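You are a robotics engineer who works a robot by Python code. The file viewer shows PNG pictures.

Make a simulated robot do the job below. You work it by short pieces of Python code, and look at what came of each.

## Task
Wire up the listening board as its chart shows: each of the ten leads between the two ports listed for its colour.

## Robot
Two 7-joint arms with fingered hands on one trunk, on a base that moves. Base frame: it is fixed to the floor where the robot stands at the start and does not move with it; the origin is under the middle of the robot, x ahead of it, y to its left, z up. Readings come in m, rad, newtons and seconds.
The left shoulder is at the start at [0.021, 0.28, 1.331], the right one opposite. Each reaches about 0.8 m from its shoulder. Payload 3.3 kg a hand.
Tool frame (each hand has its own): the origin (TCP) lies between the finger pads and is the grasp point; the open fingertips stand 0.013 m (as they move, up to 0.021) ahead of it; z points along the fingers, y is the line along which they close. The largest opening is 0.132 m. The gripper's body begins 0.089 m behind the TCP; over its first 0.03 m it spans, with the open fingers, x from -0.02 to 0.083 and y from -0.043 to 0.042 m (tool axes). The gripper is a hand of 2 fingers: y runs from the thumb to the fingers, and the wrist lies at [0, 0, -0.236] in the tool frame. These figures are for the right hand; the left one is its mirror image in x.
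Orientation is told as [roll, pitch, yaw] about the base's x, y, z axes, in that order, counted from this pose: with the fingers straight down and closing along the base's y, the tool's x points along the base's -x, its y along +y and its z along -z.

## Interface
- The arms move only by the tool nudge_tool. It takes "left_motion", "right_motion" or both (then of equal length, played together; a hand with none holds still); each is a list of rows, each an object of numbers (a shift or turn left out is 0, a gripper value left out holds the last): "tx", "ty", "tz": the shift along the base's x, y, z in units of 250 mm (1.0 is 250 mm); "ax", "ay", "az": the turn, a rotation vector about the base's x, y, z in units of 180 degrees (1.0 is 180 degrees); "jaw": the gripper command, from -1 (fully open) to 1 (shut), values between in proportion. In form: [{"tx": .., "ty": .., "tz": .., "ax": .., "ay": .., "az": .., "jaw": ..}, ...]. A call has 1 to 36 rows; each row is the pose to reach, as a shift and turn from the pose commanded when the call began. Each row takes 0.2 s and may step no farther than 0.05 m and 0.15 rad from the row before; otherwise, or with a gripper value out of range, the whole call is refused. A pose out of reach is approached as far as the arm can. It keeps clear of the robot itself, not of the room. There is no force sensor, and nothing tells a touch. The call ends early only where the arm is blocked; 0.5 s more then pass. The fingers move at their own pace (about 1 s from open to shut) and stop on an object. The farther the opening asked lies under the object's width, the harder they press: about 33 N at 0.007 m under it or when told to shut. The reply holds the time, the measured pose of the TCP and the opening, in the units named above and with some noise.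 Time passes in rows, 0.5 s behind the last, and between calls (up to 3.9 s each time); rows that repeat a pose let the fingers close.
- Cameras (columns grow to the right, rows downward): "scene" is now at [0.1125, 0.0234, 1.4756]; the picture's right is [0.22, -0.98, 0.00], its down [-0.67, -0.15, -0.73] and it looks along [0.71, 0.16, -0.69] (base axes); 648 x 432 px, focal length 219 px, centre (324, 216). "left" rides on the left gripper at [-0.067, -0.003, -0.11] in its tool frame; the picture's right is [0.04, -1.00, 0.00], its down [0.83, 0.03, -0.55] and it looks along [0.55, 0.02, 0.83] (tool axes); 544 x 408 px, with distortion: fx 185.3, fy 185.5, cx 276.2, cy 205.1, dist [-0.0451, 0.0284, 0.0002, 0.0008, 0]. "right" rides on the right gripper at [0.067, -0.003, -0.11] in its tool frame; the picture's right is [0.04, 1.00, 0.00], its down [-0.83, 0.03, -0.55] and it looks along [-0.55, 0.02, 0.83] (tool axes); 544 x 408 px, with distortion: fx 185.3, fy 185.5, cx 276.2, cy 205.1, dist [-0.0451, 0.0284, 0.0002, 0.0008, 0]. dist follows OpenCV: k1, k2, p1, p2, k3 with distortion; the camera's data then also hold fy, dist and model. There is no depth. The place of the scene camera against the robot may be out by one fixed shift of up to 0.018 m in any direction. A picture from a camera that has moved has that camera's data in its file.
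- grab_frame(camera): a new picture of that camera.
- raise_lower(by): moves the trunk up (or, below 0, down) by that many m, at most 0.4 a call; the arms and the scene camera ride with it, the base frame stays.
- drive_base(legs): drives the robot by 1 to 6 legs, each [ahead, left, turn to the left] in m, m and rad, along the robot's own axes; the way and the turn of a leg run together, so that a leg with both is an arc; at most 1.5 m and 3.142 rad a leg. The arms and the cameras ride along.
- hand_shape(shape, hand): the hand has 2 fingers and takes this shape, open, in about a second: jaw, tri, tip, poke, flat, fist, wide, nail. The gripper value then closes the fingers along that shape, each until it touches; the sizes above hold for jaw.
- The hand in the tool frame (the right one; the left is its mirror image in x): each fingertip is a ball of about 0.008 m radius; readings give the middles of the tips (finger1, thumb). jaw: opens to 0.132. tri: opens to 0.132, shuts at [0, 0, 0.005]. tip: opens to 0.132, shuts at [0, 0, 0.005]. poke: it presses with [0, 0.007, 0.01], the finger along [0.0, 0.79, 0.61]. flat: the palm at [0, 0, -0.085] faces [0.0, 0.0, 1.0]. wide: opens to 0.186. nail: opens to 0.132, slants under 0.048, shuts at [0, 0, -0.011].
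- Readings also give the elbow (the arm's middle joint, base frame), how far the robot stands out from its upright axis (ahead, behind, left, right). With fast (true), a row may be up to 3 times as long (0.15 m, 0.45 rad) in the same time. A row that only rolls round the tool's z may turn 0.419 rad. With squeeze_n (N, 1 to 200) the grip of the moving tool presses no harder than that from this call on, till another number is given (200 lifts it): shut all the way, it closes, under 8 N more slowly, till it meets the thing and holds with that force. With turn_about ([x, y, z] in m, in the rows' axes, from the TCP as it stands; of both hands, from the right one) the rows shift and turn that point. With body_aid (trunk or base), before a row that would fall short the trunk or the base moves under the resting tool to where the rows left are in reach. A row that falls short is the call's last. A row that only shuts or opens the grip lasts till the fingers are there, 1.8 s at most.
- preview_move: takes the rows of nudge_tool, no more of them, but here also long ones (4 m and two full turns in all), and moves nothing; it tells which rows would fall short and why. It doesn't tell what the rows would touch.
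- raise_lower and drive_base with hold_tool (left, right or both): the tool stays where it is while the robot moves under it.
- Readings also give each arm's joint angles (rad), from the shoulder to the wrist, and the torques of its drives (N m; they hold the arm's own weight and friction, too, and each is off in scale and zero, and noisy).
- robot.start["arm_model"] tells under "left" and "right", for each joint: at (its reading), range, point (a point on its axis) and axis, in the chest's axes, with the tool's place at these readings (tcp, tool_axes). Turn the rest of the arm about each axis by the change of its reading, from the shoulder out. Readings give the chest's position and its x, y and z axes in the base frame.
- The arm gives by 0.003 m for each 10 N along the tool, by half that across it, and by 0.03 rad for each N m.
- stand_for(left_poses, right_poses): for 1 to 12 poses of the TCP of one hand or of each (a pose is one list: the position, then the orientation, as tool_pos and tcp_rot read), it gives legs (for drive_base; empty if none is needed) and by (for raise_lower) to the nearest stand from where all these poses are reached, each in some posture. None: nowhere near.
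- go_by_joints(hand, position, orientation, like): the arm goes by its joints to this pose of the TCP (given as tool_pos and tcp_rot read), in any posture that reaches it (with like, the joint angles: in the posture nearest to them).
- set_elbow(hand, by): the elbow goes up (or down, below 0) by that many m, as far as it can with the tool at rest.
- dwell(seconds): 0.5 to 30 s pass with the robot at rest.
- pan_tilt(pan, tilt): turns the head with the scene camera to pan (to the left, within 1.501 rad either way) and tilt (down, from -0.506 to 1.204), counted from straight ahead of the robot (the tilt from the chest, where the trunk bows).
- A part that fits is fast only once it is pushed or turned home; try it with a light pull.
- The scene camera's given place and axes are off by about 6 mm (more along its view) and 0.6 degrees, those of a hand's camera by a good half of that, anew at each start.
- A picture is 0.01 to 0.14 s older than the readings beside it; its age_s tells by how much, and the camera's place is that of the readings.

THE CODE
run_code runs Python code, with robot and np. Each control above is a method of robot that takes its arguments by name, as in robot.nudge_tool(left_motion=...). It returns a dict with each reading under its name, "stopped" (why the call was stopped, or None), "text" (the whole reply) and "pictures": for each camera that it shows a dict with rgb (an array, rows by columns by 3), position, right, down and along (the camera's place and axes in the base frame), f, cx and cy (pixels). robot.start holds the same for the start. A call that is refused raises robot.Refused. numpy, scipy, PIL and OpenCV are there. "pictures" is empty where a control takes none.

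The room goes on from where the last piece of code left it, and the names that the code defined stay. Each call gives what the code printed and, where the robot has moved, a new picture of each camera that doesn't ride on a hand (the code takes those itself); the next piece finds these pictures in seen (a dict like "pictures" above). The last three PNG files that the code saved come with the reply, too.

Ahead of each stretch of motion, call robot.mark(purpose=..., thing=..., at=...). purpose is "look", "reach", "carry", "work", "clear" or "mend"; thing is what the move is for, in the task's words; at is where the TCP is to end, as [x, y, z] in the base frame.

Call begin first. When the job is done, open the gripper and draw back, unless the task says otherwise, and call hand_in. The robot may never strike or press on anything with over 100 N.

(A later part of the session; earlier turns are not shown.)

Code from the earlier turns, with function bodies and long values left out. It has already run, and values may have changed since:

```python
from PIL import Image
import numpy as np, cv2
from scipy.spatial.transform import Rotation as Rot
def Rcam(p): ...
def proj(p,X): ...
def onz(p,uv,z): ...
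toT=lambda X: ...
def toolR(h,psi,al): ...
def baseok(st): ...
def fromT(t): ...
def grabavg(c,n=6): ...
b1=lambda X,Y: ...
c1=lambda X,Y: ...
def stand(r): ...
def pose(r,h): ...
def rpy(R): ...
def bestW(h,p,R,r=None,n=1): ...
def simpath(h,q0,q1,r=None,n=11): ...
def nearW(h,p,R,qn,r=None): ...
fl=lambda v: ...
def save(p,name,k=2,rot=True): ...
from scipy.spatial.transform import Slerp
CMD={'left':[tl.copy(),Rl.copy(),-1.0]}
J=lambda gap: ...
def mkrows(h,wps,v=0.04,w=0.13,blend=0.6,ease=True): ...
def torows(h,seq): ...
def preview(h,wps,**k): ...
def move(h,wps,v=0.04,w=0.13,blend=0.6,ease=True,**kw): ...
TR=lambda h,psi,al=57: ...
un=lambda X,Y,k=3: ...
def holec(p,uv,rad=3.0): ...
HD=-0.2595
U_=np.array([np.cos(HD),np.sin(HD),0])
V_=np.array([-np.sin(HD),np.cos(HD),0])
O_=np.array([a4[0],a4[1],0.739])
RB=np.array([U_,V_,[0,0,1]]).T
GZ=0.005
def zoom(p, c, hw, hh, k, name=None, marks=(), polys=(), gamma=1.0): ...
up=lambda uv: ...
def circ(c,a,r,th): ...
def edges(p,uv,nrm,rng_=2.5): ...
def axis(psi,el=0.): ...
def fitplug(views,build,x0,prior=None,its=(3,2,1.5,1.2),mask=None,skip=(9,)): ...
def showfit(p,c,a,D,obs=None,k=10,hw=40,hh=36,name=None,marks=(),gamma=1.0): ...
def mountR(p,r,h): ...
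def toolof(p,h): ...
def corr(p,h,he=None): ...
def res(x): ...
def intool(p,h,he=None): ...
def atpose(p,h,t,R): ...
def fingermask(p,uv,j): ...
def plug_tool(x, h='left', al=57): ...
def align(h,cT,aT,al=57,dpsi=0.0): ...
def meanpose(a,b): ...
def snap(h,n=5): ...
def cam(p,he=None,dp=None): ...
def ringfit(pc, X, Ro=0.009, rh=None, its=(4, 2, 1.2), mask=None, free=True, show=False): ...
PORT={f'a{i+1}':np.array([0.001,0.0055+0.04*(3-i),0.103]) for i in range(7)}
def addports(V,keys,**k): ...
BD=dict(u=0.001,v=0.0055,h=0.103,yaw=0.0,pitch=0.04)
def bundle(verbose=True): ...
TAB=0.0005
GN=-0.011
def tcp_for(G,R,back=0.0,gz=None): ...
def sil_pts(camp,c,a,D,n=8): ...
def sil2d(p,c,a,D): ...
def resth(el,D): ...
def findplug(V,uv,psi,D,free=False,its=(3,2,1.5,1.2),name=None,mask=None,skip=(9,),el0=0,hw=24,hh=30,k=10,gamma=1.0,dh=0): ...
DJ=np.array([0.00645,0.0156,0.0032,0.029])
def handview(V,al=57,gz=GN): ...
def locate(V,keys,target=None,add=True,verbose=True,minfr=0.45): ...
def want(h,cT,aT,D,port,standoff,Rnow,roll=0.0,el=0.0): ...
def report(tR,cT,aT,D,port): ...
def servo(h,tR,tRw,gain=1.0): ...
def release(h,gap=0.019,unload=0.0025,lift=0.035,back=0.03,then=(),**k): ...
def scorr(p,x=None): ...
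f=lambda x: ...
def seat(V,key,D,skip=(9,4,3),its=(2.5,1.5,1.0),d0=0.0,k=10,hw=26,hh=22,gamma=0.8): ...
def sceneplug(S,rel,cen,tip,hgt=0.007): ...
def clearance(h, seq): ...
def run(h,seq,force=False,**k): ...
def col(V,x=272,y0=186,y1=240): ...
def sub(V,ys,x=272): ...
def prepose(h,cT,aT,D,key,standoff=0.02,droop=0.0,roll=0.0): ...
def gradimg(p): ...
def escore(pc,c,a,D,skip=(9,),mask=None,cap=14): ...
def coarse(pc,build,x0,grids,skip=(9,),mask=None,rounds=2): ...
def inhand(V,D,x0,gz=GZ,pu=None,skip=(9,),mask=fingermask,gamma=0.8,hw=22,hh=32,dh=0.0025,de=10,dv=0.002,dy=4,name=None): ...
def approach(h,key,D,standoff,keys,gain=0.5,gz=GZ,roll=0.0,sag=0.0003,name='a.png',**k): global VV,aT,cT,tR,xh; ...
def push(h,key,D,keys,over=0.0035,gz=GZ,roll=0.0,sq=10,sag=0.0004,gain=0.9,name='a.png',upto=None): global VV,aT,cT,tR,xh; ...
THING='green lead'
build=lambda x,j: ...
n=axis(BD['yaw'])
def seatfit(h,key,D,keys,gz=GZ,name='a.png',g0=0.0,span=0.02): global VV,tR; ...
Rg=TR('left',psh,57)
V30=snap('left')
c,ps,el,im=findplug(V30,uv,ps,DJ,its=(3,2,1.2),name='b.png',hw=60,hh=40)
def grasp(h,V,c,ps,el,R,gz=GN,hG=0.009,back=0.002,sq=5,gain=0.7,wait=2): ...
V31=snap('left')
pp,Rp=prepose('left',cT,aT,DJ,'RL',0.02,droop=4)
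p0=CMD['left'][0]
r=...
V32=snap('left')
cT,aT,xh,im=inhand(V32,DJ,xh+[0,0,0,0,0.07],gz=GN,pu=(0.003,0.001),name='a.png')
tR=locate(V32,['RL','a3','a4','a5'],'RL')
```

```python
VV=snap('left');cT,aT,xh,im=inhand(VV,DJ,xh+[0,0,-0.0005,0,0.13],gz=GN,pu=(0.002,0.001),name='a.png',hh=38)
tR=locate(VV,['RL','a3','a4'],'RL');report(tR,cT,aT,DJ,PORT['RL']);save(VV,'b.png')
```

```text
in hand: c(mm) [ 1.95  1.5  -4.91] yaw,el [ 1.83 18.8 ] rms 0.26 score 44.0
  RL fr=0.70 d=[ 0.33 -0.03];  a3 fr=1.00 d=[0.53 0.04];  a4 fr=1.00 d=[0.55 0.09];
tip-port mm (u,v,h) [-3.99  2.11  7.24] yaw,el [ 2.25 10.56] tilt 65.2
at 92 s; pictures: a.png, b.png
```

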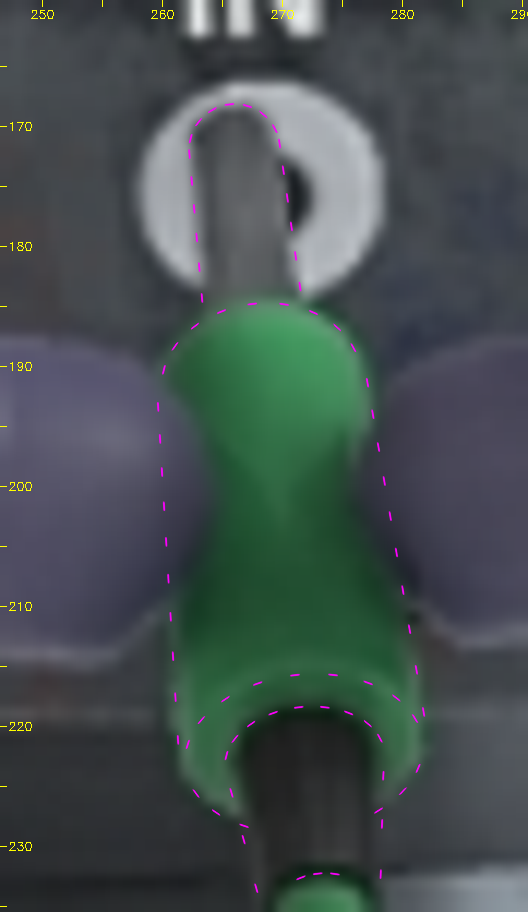

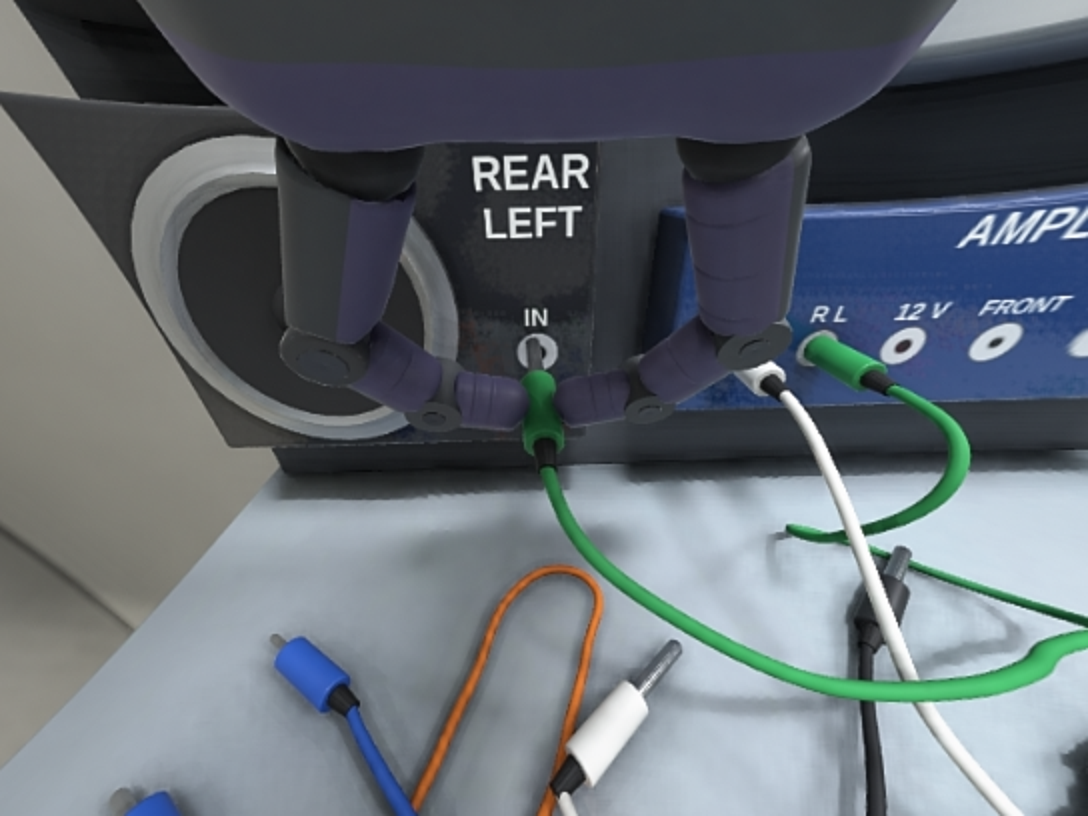

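```python
def approach(h,key,D,standoff,keys,gain=0.5,gz=GN,roll=0.0,sag=0.0,el=0.0,name='a.png',**k):
    global cT,aT,xh,tR,VV
    pw,Rw=servo(h,tR,want(h,cT,aT,D,PORT[key]+[0,0,sag],standoff,tR[1],roll,np.radians(el)),gain)
    r=move(h,[(pw,Rw,None)],v=0.008,w=0.06,ease=False,**k)
    VV=snap(h);cT,aT,xh,im=inhand(VV,D,xh,gz=gz,dh=0.0015,de=8,dv=0.0008,dy=2,name=name,hh=38)
    tR=locate(VV,keys,key);report(tR,cT,aT,D,PORT[key]);print('actual-cmd',(RB.T@(tR[0]-CMD[h][0])*1e3).round(2))
approach('left','RL',DJ,0.004,['RL','a3','a4'],el=2,gain=0.7)
```

```text
t=92.9 rows=3 T=[-0.0496  0.2128  0.0995] err(mm)=[1.1 1.7 0.6] rot=[ 0.007 -0.003 -0.002] gap=0.0073 q=[0.403, 1.874, -1.152, 1.45, -0.585, 0.213, 0.552]
in hand: c(mm) [ 2.64  1.53 -5.15] yaw,el [ 2.3  20.54] rms 0.31 score 44.4
  RL fr=0.85 d=[0.65 1.09];  a3 fr=1.00 d=[0.32 1.04];  a4 fr=1.00 d=[0.29 1.03];
tip-port mm (u,v,h) [-3.22 -0.28  0.64] yaw,el [0.06 3.74] tilt 73.8
actual-cmd [ 0.89  0.86 -0.78]
at 93 s; pictures: scene, a.png
```

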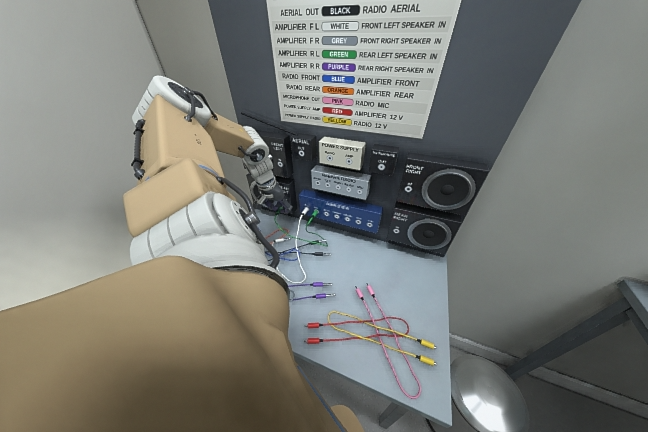

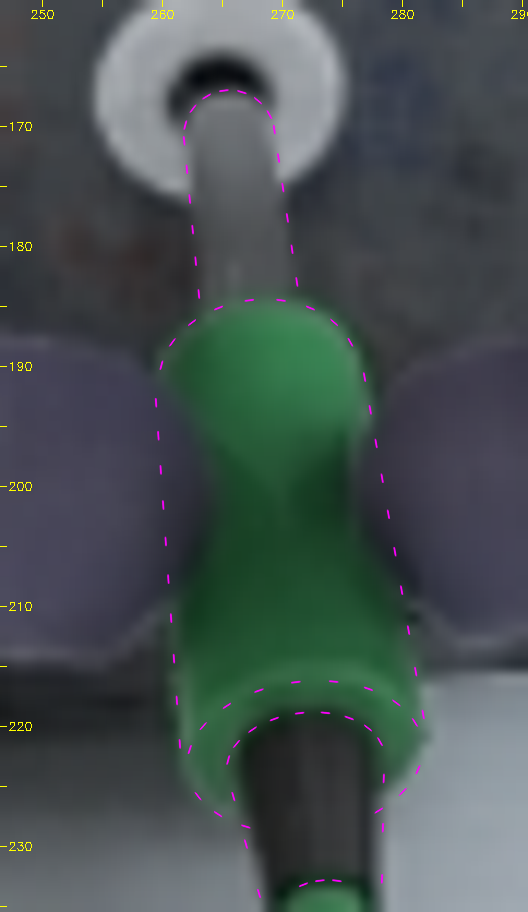

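```python
def lead_in(h,key,D,depth,gain=1.0,**k):
    n=axis(BD['yaw']);t,R=tR;P=fromT(PORT[key]);a=R@aT
    tip=t+R@(cT+aT*(D[1]+D[3]));cen=t+R@cT;s0=(P-tip)@n
    perp=lambda w:w-(w@n)*n
    dtip=perp(P-(tip-D[2]*a));dcen=perp(P-cen);p0,R0g,_=CMD[h]
    seq=[(p0+dtip+max(s0-0.0015,0.0005)*n,R0g,1.0),(p0+dtip+(s0+0.001)*n,R0g,1.0)]
    ds=np.linspace(0.001,depth,max(int(np.ceil((depth-0.001)/0.0035)),1)+1)[1:]
    for d in ds:
        f=np.clip((d-0.002)/max(min(depth,0.009)-0.002,1e-4),0,1);seq.append((p0+dtip*(1-f)+dcen*f+(s0+d)*n,R0g,1.0))
    robot.mark(purpose='work',thing=THING,at=fl(p0+dcen+(s0+D[3])*n))
    return run(h,seq,**k)
def shove(h,L,sq=20,dz=0.0,dv=0.0,step=0.0045):
    n=axis(BD['yaw']);p0,R0g,_=CMD[h];m=max(int(np.ceil(L/step)),2);ds=np.linspace(0,L,m+1)[1:];ds=np.r_[0.0008,ds]
    r=run(h,[(p0+d*n+(d/L)*(np.array([0,0,dz])+dv*V_),R0g,1.0) for d in ds],squeeze_n=sq);print(r[h+'_joint torques']);return r
r=lead_in('left','RL',DJ,0.010)
seatfit('left','RL',DJ,['a3','a4','a5'],gz=GN,g0=0.012,span=0.012,name='b.png')
```

```text
t=94.5 rows=5 T=[-0.0374  0.2133  0.1002] err(mm)=[ 0.1  1.6 -0.9] rot=[ 0.007 -0.003 -0.002] gap=0.0073 q=[0.382, 1.838, -1.082, 1.377, -0.639, 0.234, 0.515]
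  a3 fr=1.00 d=[1.17 0.31];  a4 fr=1.00 d=[1.2  0.28];
seat gap mm 20.43 yaw,el [-0.5  0.7] rms 0.25 centre in hand [ 2.4  1.3 -5.4] actual-cmd [-0.29  1.48 -1.03]
at 94 s; pictures: scene, b.png
```

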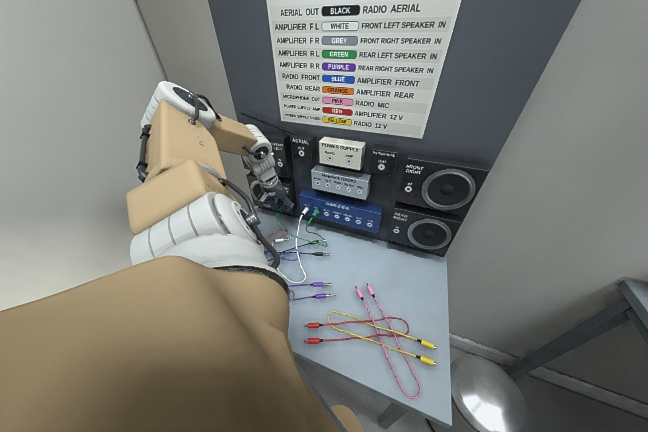

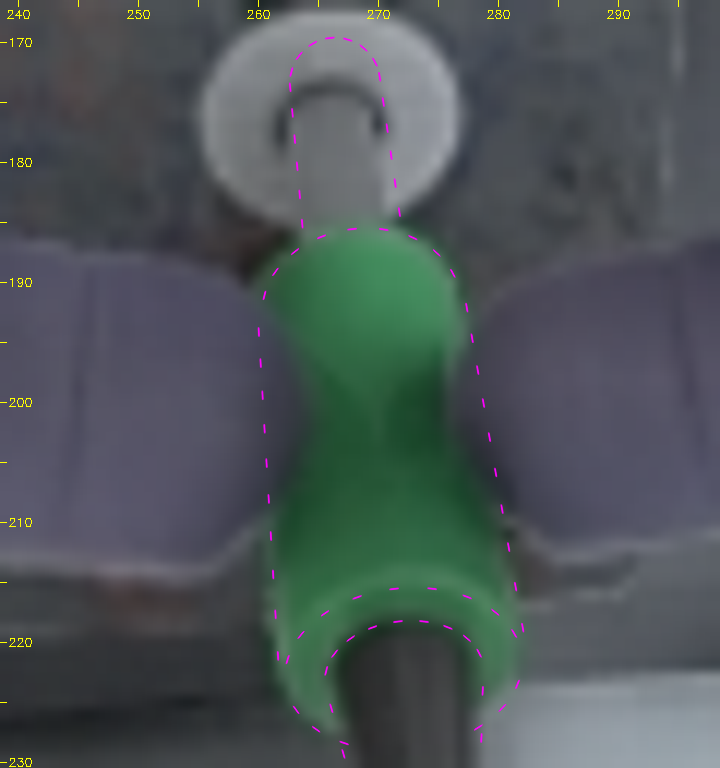

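```python
r=shove('left',0.0204+0.0055,sq=20,dz=-0.001)
seatfit('left','RL',DJ,['a3','a4','a5'],gz=GN)
```

```text
t=96.4 rows=7 T=[-0.0129  0.2139  0.1007] err(mm)=[-1.2  1.9  0.6] rot=[0.009 0.005 0.003] gap=0.006 q=[0.311, 1.716, -0.855, 1.159, -0.819, 0.253, 0.363]
[5.18, 15.45, 6.69, -3.08, 2.89, -1.24, 0.0]
  a3 fr=1.00 d=[1.87 1.16];
seat gap mm 9.64 yaw,el [-1.   0.2] rms 0.19 centre in hand [-10.3   0.2  -8.9] actual-cmd [-2.29  2.17 -0.17]
at 96 s; pictures: scene, a.png
```

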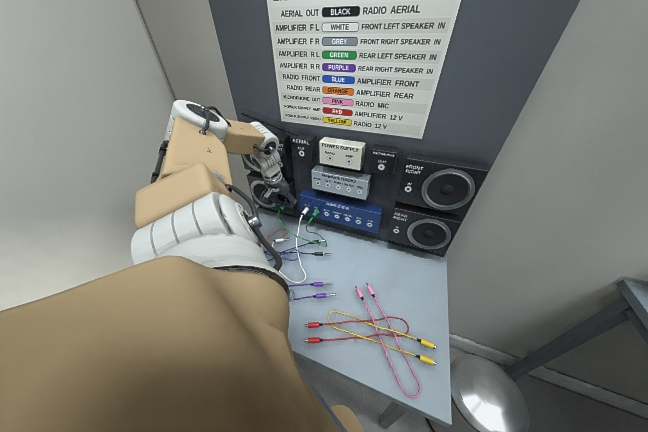

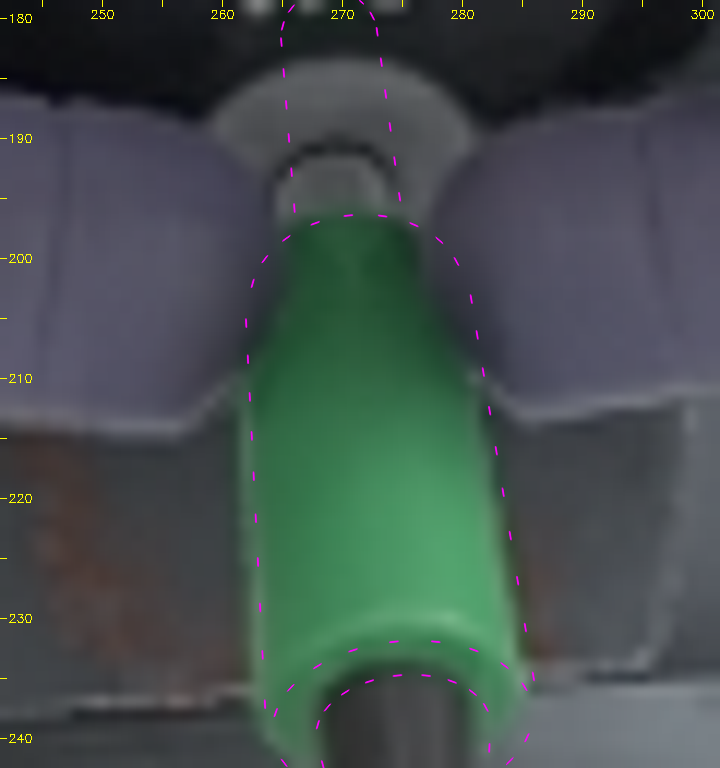

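```python
CH={'left':{GN:-0.0016,GZ:-0.0006}};CV={'left':{GN:0.001,GZ:-0.0004}}
def regrip(h,key,D,gap,gz,al=62,back=0.003,sq=25,over=0.0055,open_=0.0185,el=0.0,roll=0.0):
    n=axis(BD['yaw']);R=Rot.from_rotvec(n*roll).as_matrix()@toolR(h,HD+BD['yaw'],np.radians(al));Rr=Rot.from_rotvec(n*roll).as_matrix()
    err=tR[0]-CMD[h][0];err=0.4*(err-(err@n)*n)
    cW=fromT(PORT[key])-(D[1]+gap)*axis(BD['yaw'],el)
    pg=cW-back*n-Rr@(np.array([0,0,CH[h][gz]])+CV[h][gz]*V_)-R[:,2]*gz-err
    p0,R0g,_=CMD[h];p0=tR[0]-err;jo=J(open_)
    m=max(3,int(np.ceil(np.linalg.norm(Rot.from_matrix(R@R0g.T).as_rotvec())/0.09)))
    sl=Slerp([0,1],Rot.from_matrix([R0g,R]))
    seq=[(p0,R0g,CMD[h][2]),(p0,R0g,jo)]+[(p0*(1-s)+pg*s,sl(s).as_matrix(),jo) for s in np.linspace(0,1,m+1)[1:]]+[(pg,R,jo),(pg,R,1.0),(pg,R,1.0)]
    L=gap+over;k=max(int(np.ceil(L/0.0045)),2)
    seq+=[(pg+d*n+np.array([0,0,0.0015*d/L+(D[1]+gap)*np.sin(el)*min(1,d/0.005)]),R,1.0) for d in np.linspace(0,L,k+1)[1:]]
    r=run(h,seq,squeeze_n=sq);print(r[h+'_joint torques']);return r
robot.mark(purpose='mend',thing='green lead',at=fl(fromT(PORT['RL']+[-0.01,0,-0.008])))
r=regrip('left','RL',DJ,0.0096,GN,al=68)
seatfit('left','RL',DJ,['a3','a4','a5'],gz=GN)
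```

```text
t=100.1 rows=12 T=[-0.0173  0.2136  0.0965] err(mm)=[-4.2  1.  -1.7] rot=[ 0.008  0.01  -0.001] gap=0.0074 q=[0.394, 1.815, -1.124, 1.365, -0.538, 0.173, 0.56]
[5.0, 15.38, 7.41, -3.86, 2.71, -1.37, 0.01]
  a3 fr=1.00 d=[0.5  0.55];
seat gap mm -0.04 yaw,el [-0.2  0.2] rms 0.18 centre in hand [ 1.9  0.3 -1. ] actual-cmd [-4.23  1.63 -1.88]
at 100 s; pictures: scene, a.png
```

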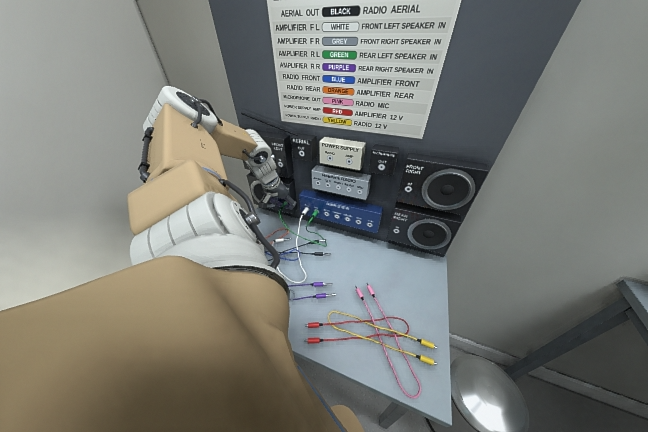

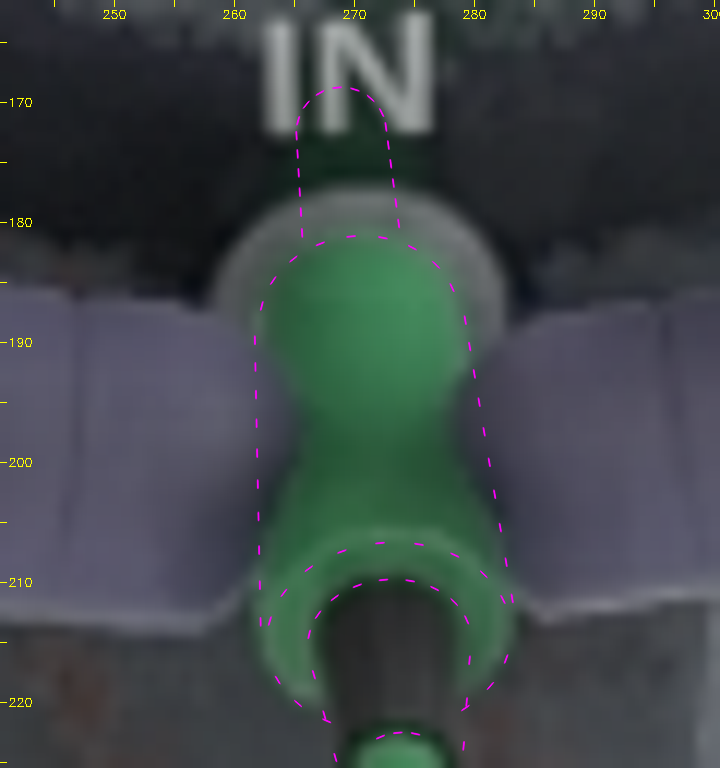

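```python
p0,R0g,_=CMD['left']
r=run('left',[(p0+d*n+np.array([0,0,0.0005]),R0g,1.0) for d in(0.0015,0.003)],squeeze_n=30);print(r['left_joint torques'])
seatfit('left','RL',DJ,['a3','a4','a5'],gz=GN,name='b.png')
robot.mark(purpose='clear',thing='green lead',at=fl(fromT((-0.10,0.2,0.15))))
r=release('left',gap=0.02,unload=0.006,then=[(fromT((-0.105,0.205,0.16)),TR('left',-15,62),None)])
V33=snap('left');save(V33,'a.png',3)
```

```text
t=101.2 rows=2 T=[-0.0171  0.2136  0.0964] err(mm)=[-7.   1.  -2.3] rot=[ 0.009  0.012 -0.001] gap=0.0075 q=[0.391, 1.806, -1.112, 1.353, -0.55, 0.176, 0.553]
[6.64, 15.79, 9.09, -5.17, 4.4, -2.11, 0.03]
  a3 fr=1.00 d=[-0.01  1.2 ];
seat gap mm -0.15 yaw,el [0.1 0.2] rms 0.18 centre in hand [ 1.7  0.3 -0.9] actual-cmd [-6.94  1.52 -2.52]
t=104.3 rows=10 T=[-0.103   0.2058  0.161 ] err(mm)=[2.  0.8 1. ] rot=[ 0.004 -0.002  0.   ] gap=0.0193 q=[0.585, 2.229, -1.541, 1.862, -0.134, 0.155, 0.368]
at 104 s; pictures: scene, b.png, a.png
```

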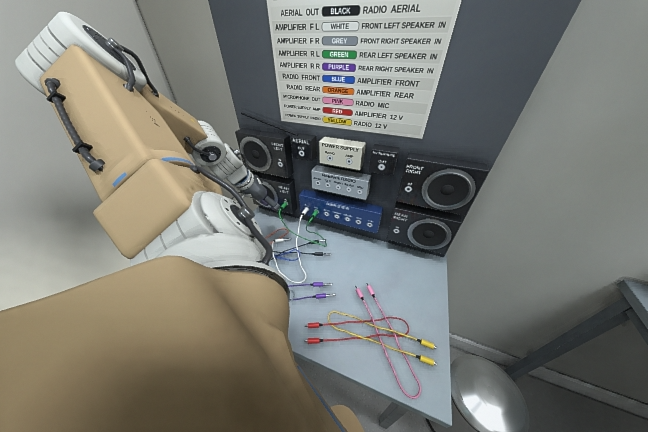

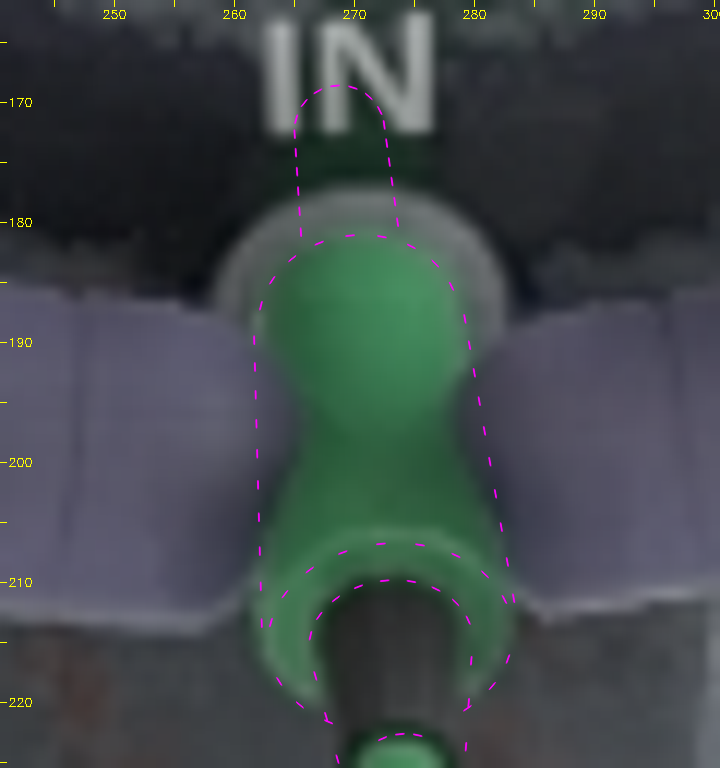

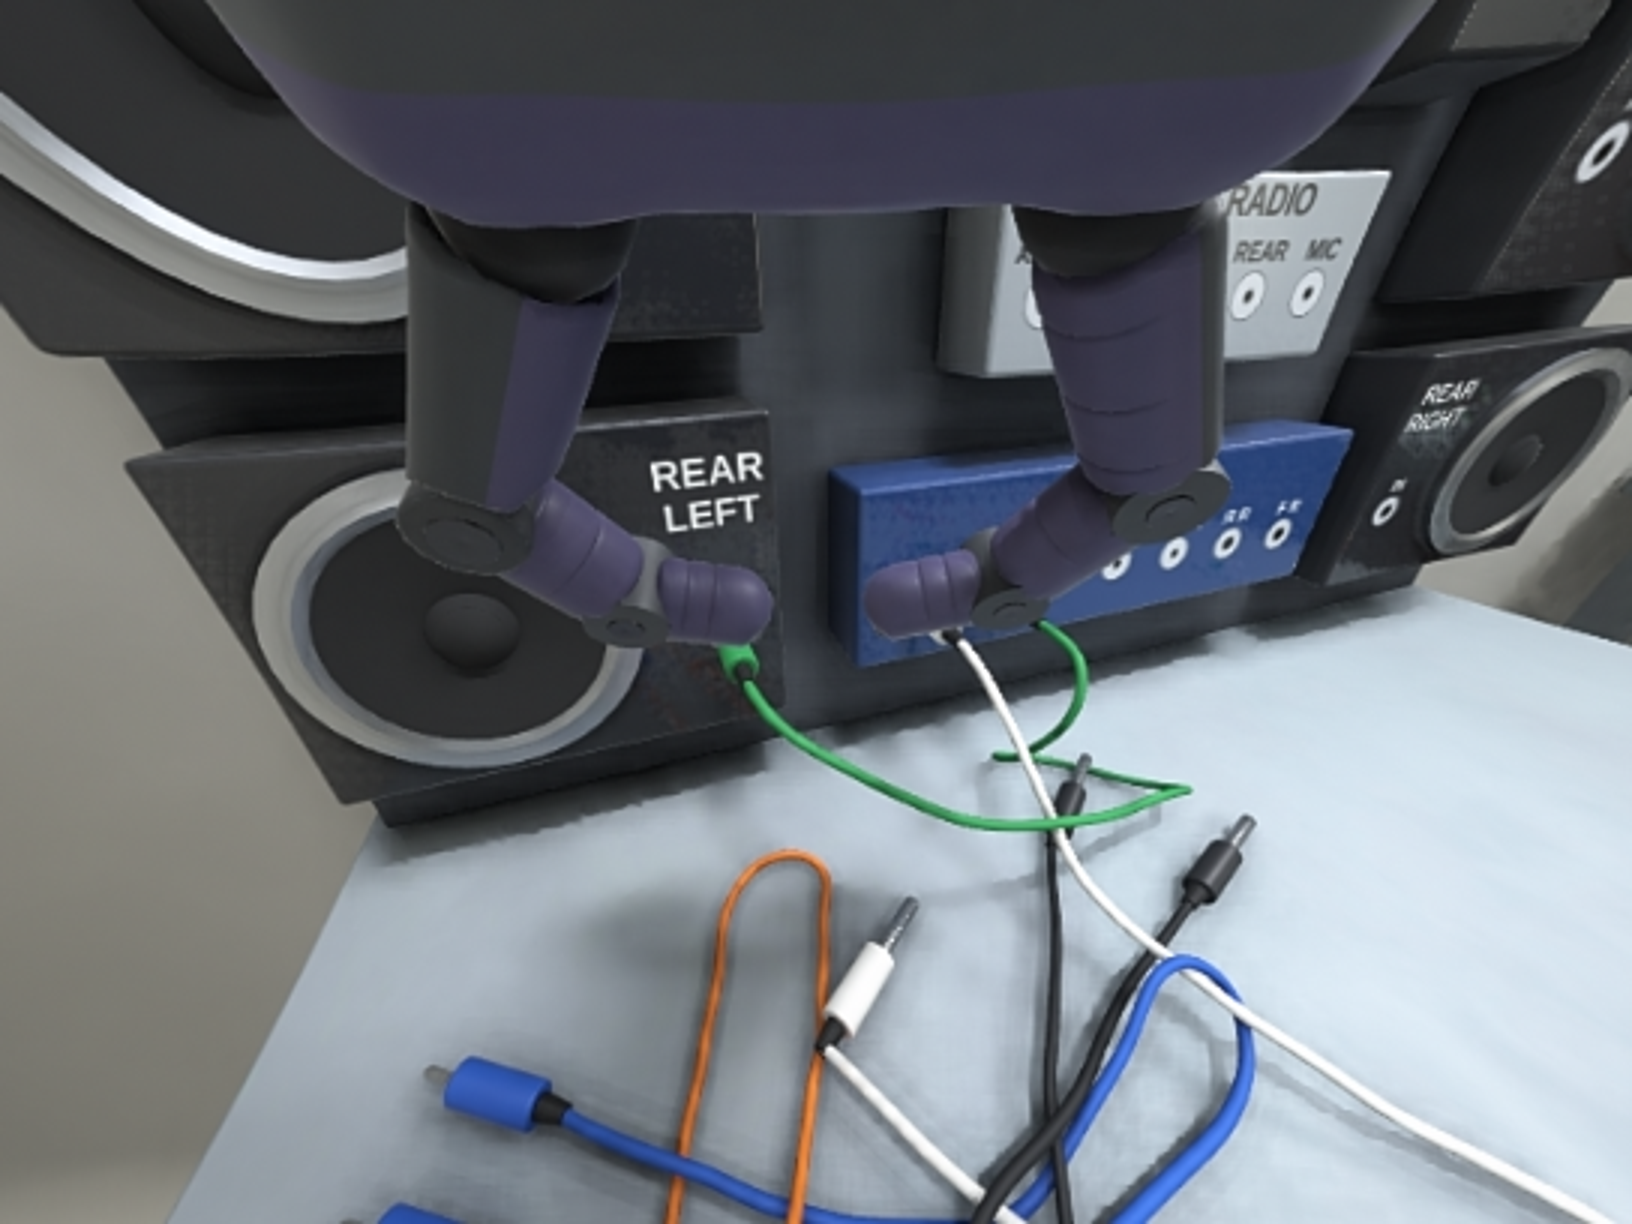

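```python
tR=locate(V33,['a5','a6','a7','RR','r4','r5','FR'])
def findplug(V,uv,psi,D,name=None,mask=None,skip=(9,),el0=0,hw=24,hh=30,k=10,gamma=0.9,dh=0,dxy=0.003,dps=10,de=6,free=False,lift=False):
    pc=cam(V);c0=toT(onz(pc,up(uv),O_[2]+resth(np.radians(el0),D)+dh))
    build=lambda x,j:(fromT([x[0],x[1],resth(x[3],D)+dh+(x[-1] if lift else 0)]),axis(x[2],x[3]),x[4:8] if free else D)
    x0=[c0[0],c0[1],np.radians(psi),np.radians(el0)]+(list(D) if free else [])+([0.] if lift else [])
    g=np.linspace(-dxy,dxy,11)
    x,s=coarse(pc,build,x0,[((0,g),(1,g)),((2,np.radians(np.linspace(-dps,dps,11))),(3,np.radians(np.linspace(-de,de,7))))],skip,mask,3)
    x,obs,e=fitplug([pc],build,x,its=(1.0,0.8),mask=mask,skip=skip,prior=lambda x:np.array([x[3]/0.05]+([x[-1]/0.002] if lift else [])))
    c,a,_=build(x,0)
    print('plug',toT(c).round(4),'psi,el',np.degrees(x[2:4]).round(1),(x[4:]*1e3).round(2),'rms',round(e,2),'score',round(s,1))
    im=showfit(pc,*build(x,0),name=name,hw=hw,hh=hh,k=k,gamma=gamma)
    return toT(c),np.degrees(x[2]),np.degrees(x[3]),im
c,ps,el,im=findplug(V33,(287,327),-45,DJ,name='a.png',hw=50,hh=45)
def ortho(V,box,hgt=0.004,res=0.0005,name=None,marks=(),pc=None):
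    pc=pc or cam(V);u0,u1,v0,v1=box;us=np.arange(u1,u0,-res);vs=np.arange(v1,v0,-res);UU,VVv=np.meshgrid(us,vs,indexing='ij')
    X=O_+UU[...,None]*U_+VVv[...,None]*V_+np.array([0,0,hgt]);Xc=(X.reshape(-1,3)-pc['position'])@Rcam(pc);xn=Xc[:,:2]/np.maximum(Xc[:,2:],1e-3)
    r2=(xn**2).sum(1);d=pc.get('dist');k_=1 if d is None else (1+d[0]*r2+d[1]*r2**2)[:,None]
    uv=xn*k_*pc['f']+[pc['cx'],pc['cy']];uv[(Xc[:,2]<0.01)|(r2>5)]=-9;uv=uv.reshape(*UU.shape,2).astype(np.float32)
    im=cv2.remap(np.clip(pc['rgb'],0,255).astype(np.uint8),uv[...,0],uv[...,1],cv2.INTER_CUBIC)
    st=0.02 if u1-u0<0.25 else 0.05
    for u in np.arange(np.ceil(u0/st)*st,u1,st):
        y=int((u1-u)/res);cv2.line(im,(0,y),(10,y),(255,255,0),1);cv2.putText(im,f'{u:.2f}',(12,y+4),0,0.4,(255,255,0),1)
    for v in np.arange(np.ceil(v0/st)*st,v1,st):
        x=int((v1-v)/res);cv2.line(im,(x,0),(x,10),(255,255,0),1);cv2.putText(im,f'{v:.2f}',(x-15,24),0,0.4,(255,255,0),1)
    for m,rad in marks:cv2.circle(im,(int((v1-m[1])/res),int((u1-m[0])/res)),int(rad/res),(255,0,255),1,cv2.LINE_AA)
    if name:Image.fromarray(im).save(name)
    return im
def footprint(c,ps,back=0.002,gap=0.021):
    a=np.array([np.cos(np.radians(ps)),np.sin(np.radians(ps)),0]);l=np.array([-a[1],a[0],0]);G=c-back*a;o=gap/2+0.008
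    return [(G+s*o*l,0.0087) for s in(1,-1)]+[(G+s*(o+0.0235)*l-0.005*a,0.0095) for s in(1,-1)]+[(G-0.112*a,0.018)]
ortho(V33,(-0.22,-0.02,0.02,0.32),res=0.0003,name='b.png',marks=footprint(c,ps));
```

```text
a5 fr=1.00 d=[0.51 1.2 ];  a6 fr=0.88 d=[0.5  1.13];  a7 fr=0.72 d=[0.66 1.35];  RR fr=0.68 d=[0.58 1.11];  r4 fr=1.00 d=[0.99 0.6 ];  r5 fr=1.00 d=[1.2 0.5];  FR fr=0.95 d=[ 0.43 -0.57];
plug [-0.1091  0.1944  0.0076] psi,el [-53.5  -2.4] [] rms 0.33 score 65.4
at 104 s; pictures: a.png, b.png
```

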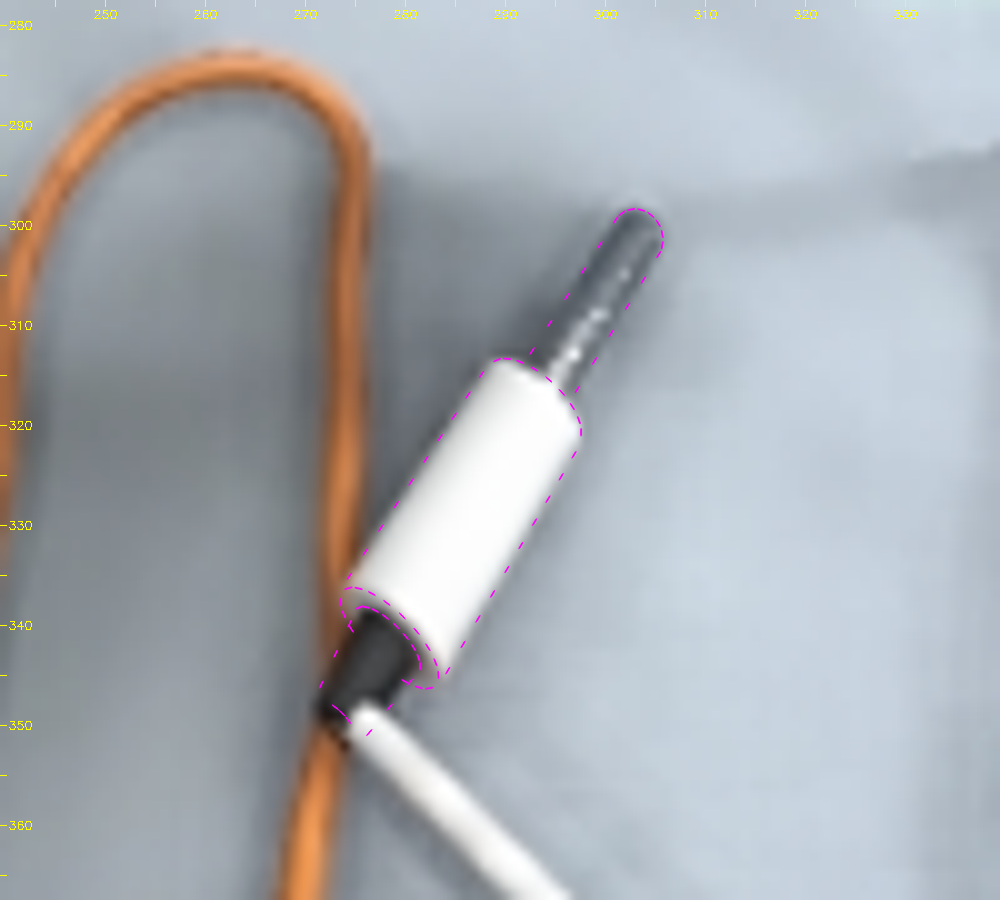

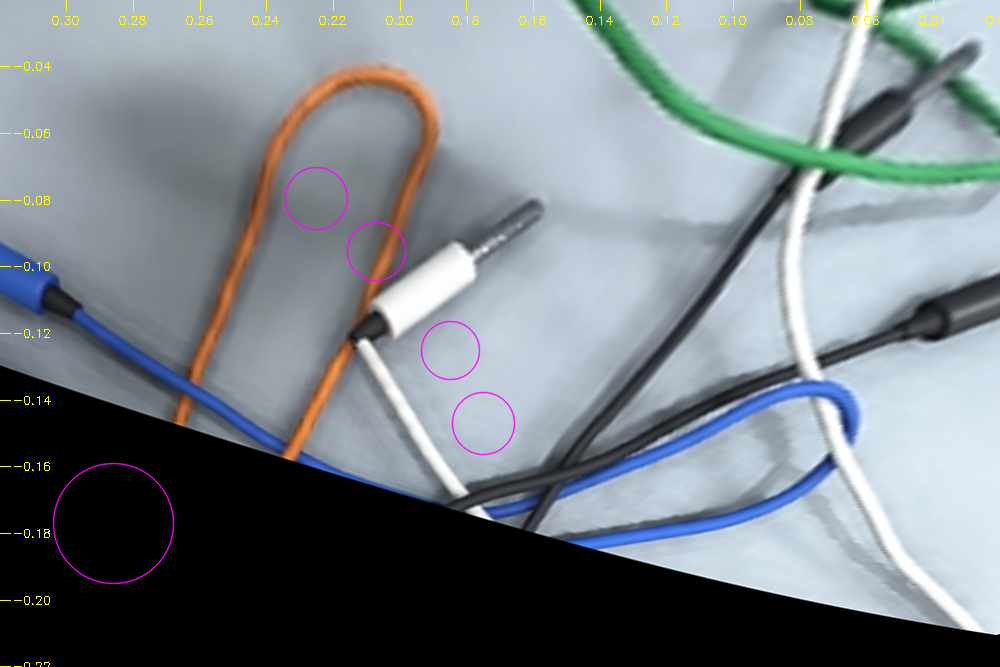

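```python
THING='white lead'
Rg=TR('left',ps,56);a=RB.T@axis(np.radians(ps));G=c.copy();G[2]=0.01
robot.mark(purpose='reach',thing=THING,at=fl(tcp_for(G,Rg,gz=GN)))
r=move('left',[(tcp_for(G+[0,0,0.04]-0.02*a,Rg,0.045,gz=GN),Rg,J(0.02)),(tcp_for(G+[0,0,0.016]+0.004*a,Rg,gz=GN),Rg,None,0.02)],squeeze_n=5)
V34=snap('left');save(V34,'b.png')
c,ps,el,im=findplug(V34,up(proj(cam(V34),fromT(c))),ps,DJ,name='a.png',hw=60,hh=40,el0=el)
```

```text
t=107.7 rows=11 T=[-0.1026  0.1892  0.0158] err(mm)=[ 0.5  2.9 -1.1] rot=[ 0.004 -0.001  0.003] gap=0.0193 q=[1.098, 1.669, -2.534, 1.162, 0.548, 0.564, -0.023]
plug [-0.1098  0.1962  0.0077] psi,el [-53.2  -2.9] [] rms 0.37 score 60.8
at 108 s; pictures: scene, b.png, a.png
```

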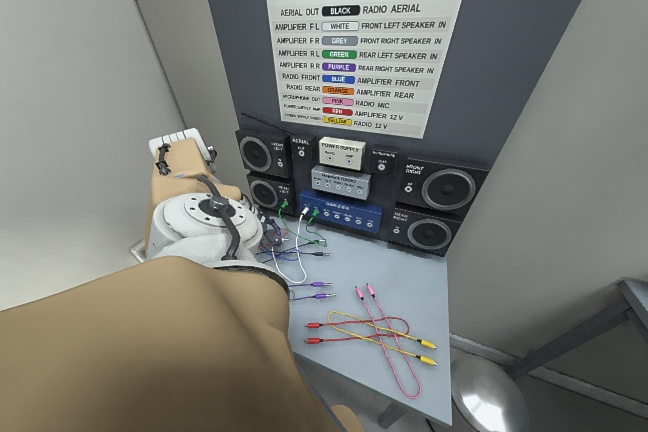

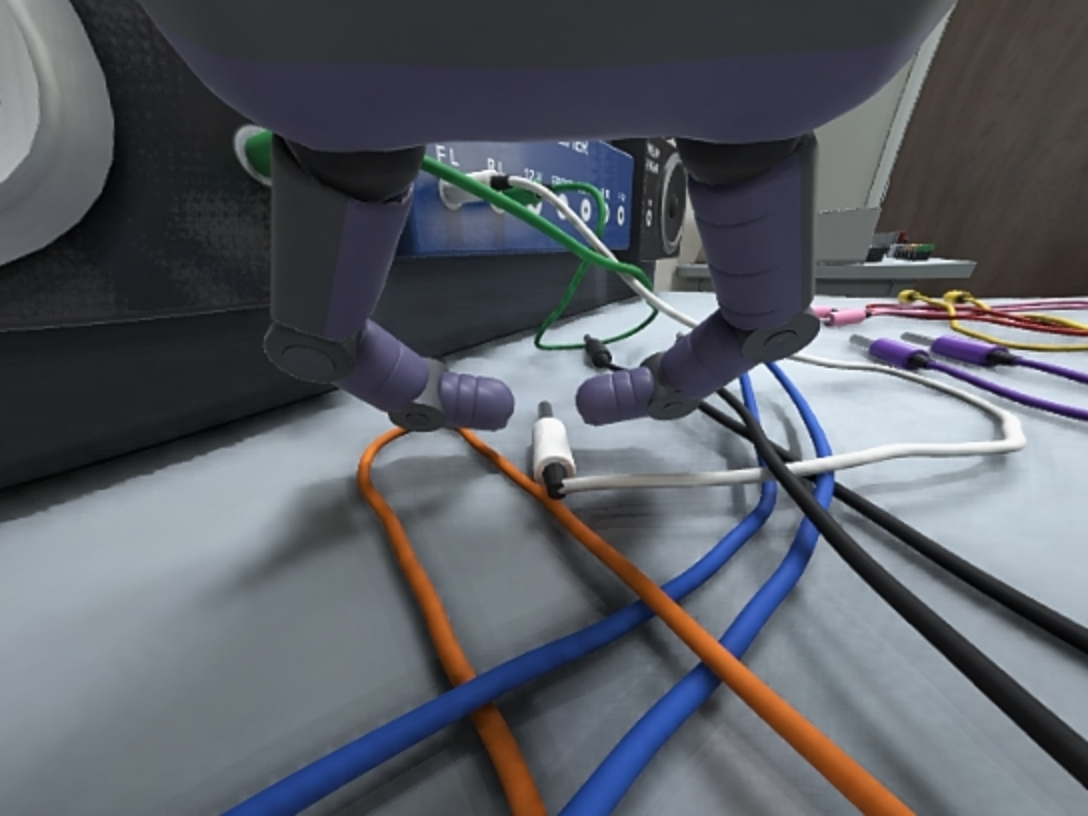

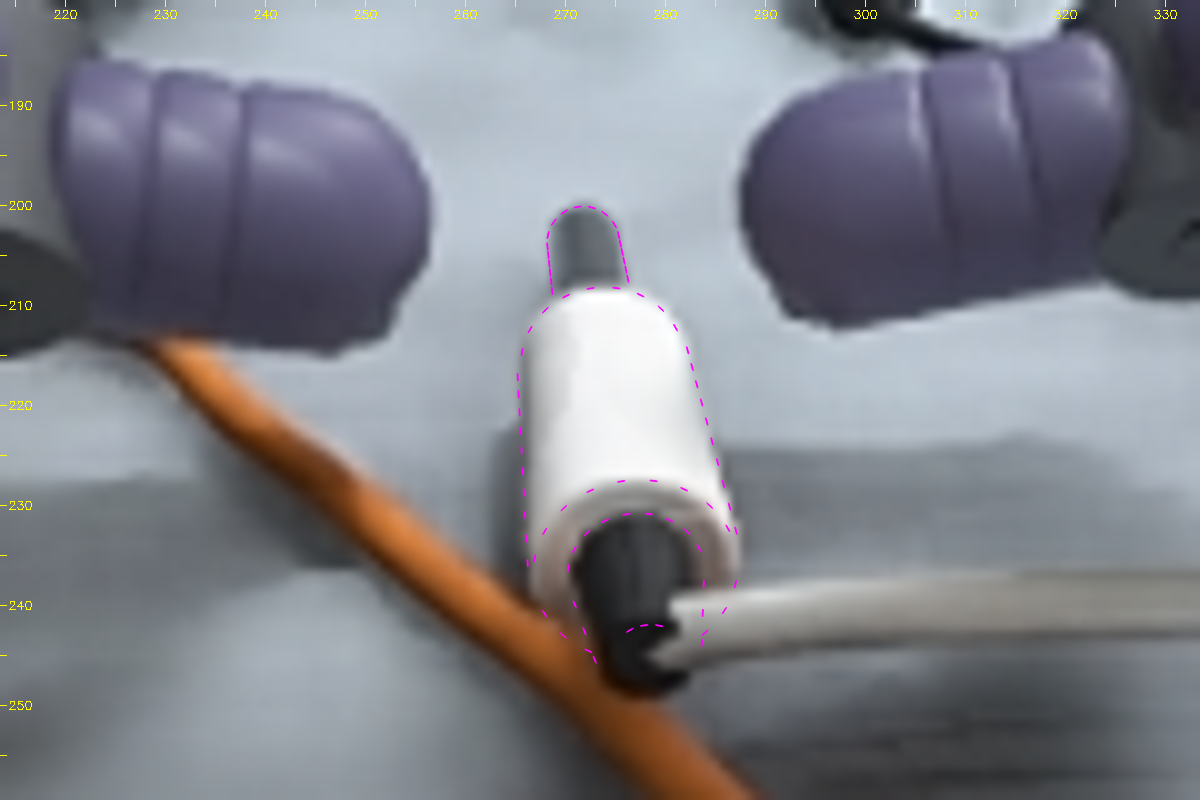

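```python
def grasp(h,V,c,ps,el,R,gz=GN,hG=0.0095,back=0.002,sq=5,gain=0.6,slide=0.0,press=0.0035,side=0.0):
    a=RB.T@axis(np.radians(ps));l=np.array([-a[1],a[0],0]);G=c-back*a-(CV[h][gz]-side)*l;G[2]=hG
    err=V['tool'][0]-CMD[h][0];err[2]=0;pg=tcp_for(G,R,gz=gz)-gain*err;j=CMD[h][2];aw=RB@a;z=np.array([0,0,1.])
    seq=mkrows(h,[(pg+0.008*z+slide*aw,R,None,0.009)],ease=False)+[(pg+0.003*z+slide*aw,R,j)]
    if slide: seq+=[(pg+0.0012*z+slide*s*aw,R,j) for s in(1,0.66,0.33)]
    seq+=[(pg+0.0005*z,R,j),(pg,R,j),(pg,R,1.0),(pg,R,1.0),(pg,R,1.0)]
    if press: seq+=[(pg-press*s*z,R,1.0) for s in(0.5,1.0)]
    r=run(h,seq,squeeze_n=sq);print(r[h+'_joint torques']);return r
r=grasp('left',V34,c,ps,el,Rg,slide=0.018,back=0.001)
V35=snap('left');cT,aT,xh,im=inhand(V35,DJ,(0.001,0.001,-0.002,0,-0.03),gz=GN,hw=50,name='a.png')
```

```text
t=110.8 rows=13 T=[-0.1084  0.1918  0.0007] err(mm)=[-0.6  2.1  3.8] rot=[ 0.004 -0.004 -0.001] gap=0.0094 q=[0.562, 1.494, -2.358, 0.962, 0.955, 0.429, 0.291]
[-1.2, 9.49, -1.3, -1.16, -0.45, 0.34, 0.09]
in hand: c(mm) [ 2.41  1.07 -6.66] yaw,el [-0.81 -1.79] rms 0.29 score 43.5
at 111 s; pictures: scene, a.png
```

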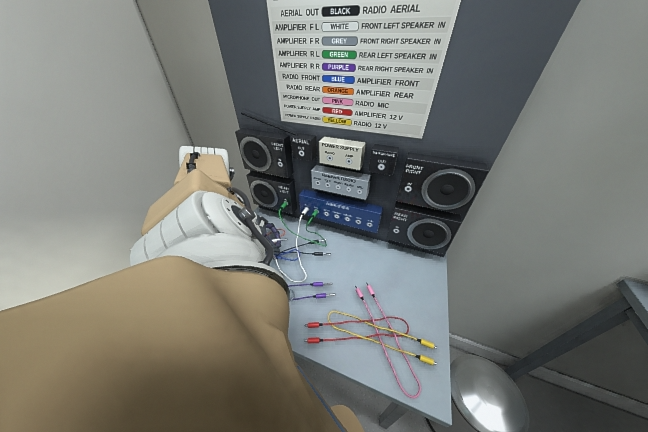

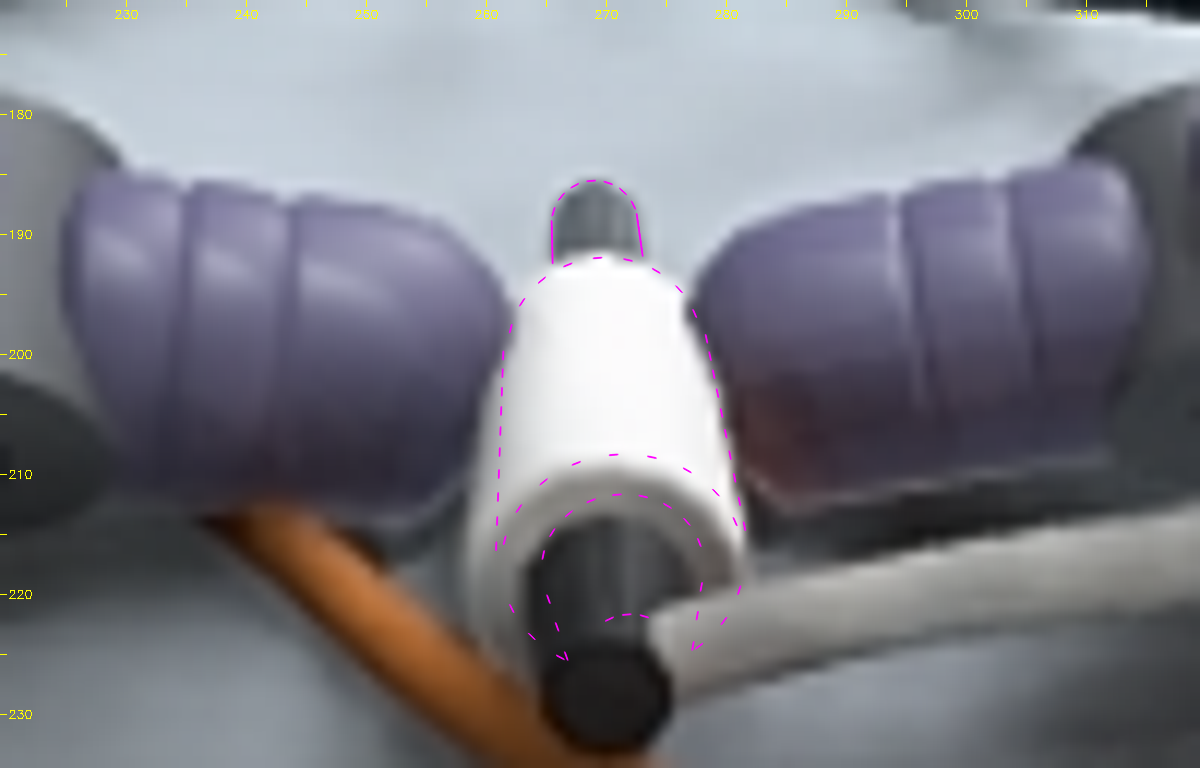

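```python
V36=snap('left');ims=[]
for u0 in(-0.006,-0.011):
    cT,aT,xh,im=inhand(V36,DJ,(u0,0.001,-0.002,-0.02,0.0),gz=GN,pu=(u0,0.004),hw=30,skip=(9,8));ims.append(im)
Image.fromarray(np.hstack(ims)).save('a.png');save(V36,'b.png')
```

```text
in hand: c(mm) [-8.34  2.03 -2.43] yaw,el [-1.41 -2.56] rms 0.23 score 46.3
in hand: c(mm) [-11.32   2.1   -1.18] yaw,el [-1.33 -3.03] rms 0.21 score 47.3
at 115 s; pictures: a.png, b.png
```

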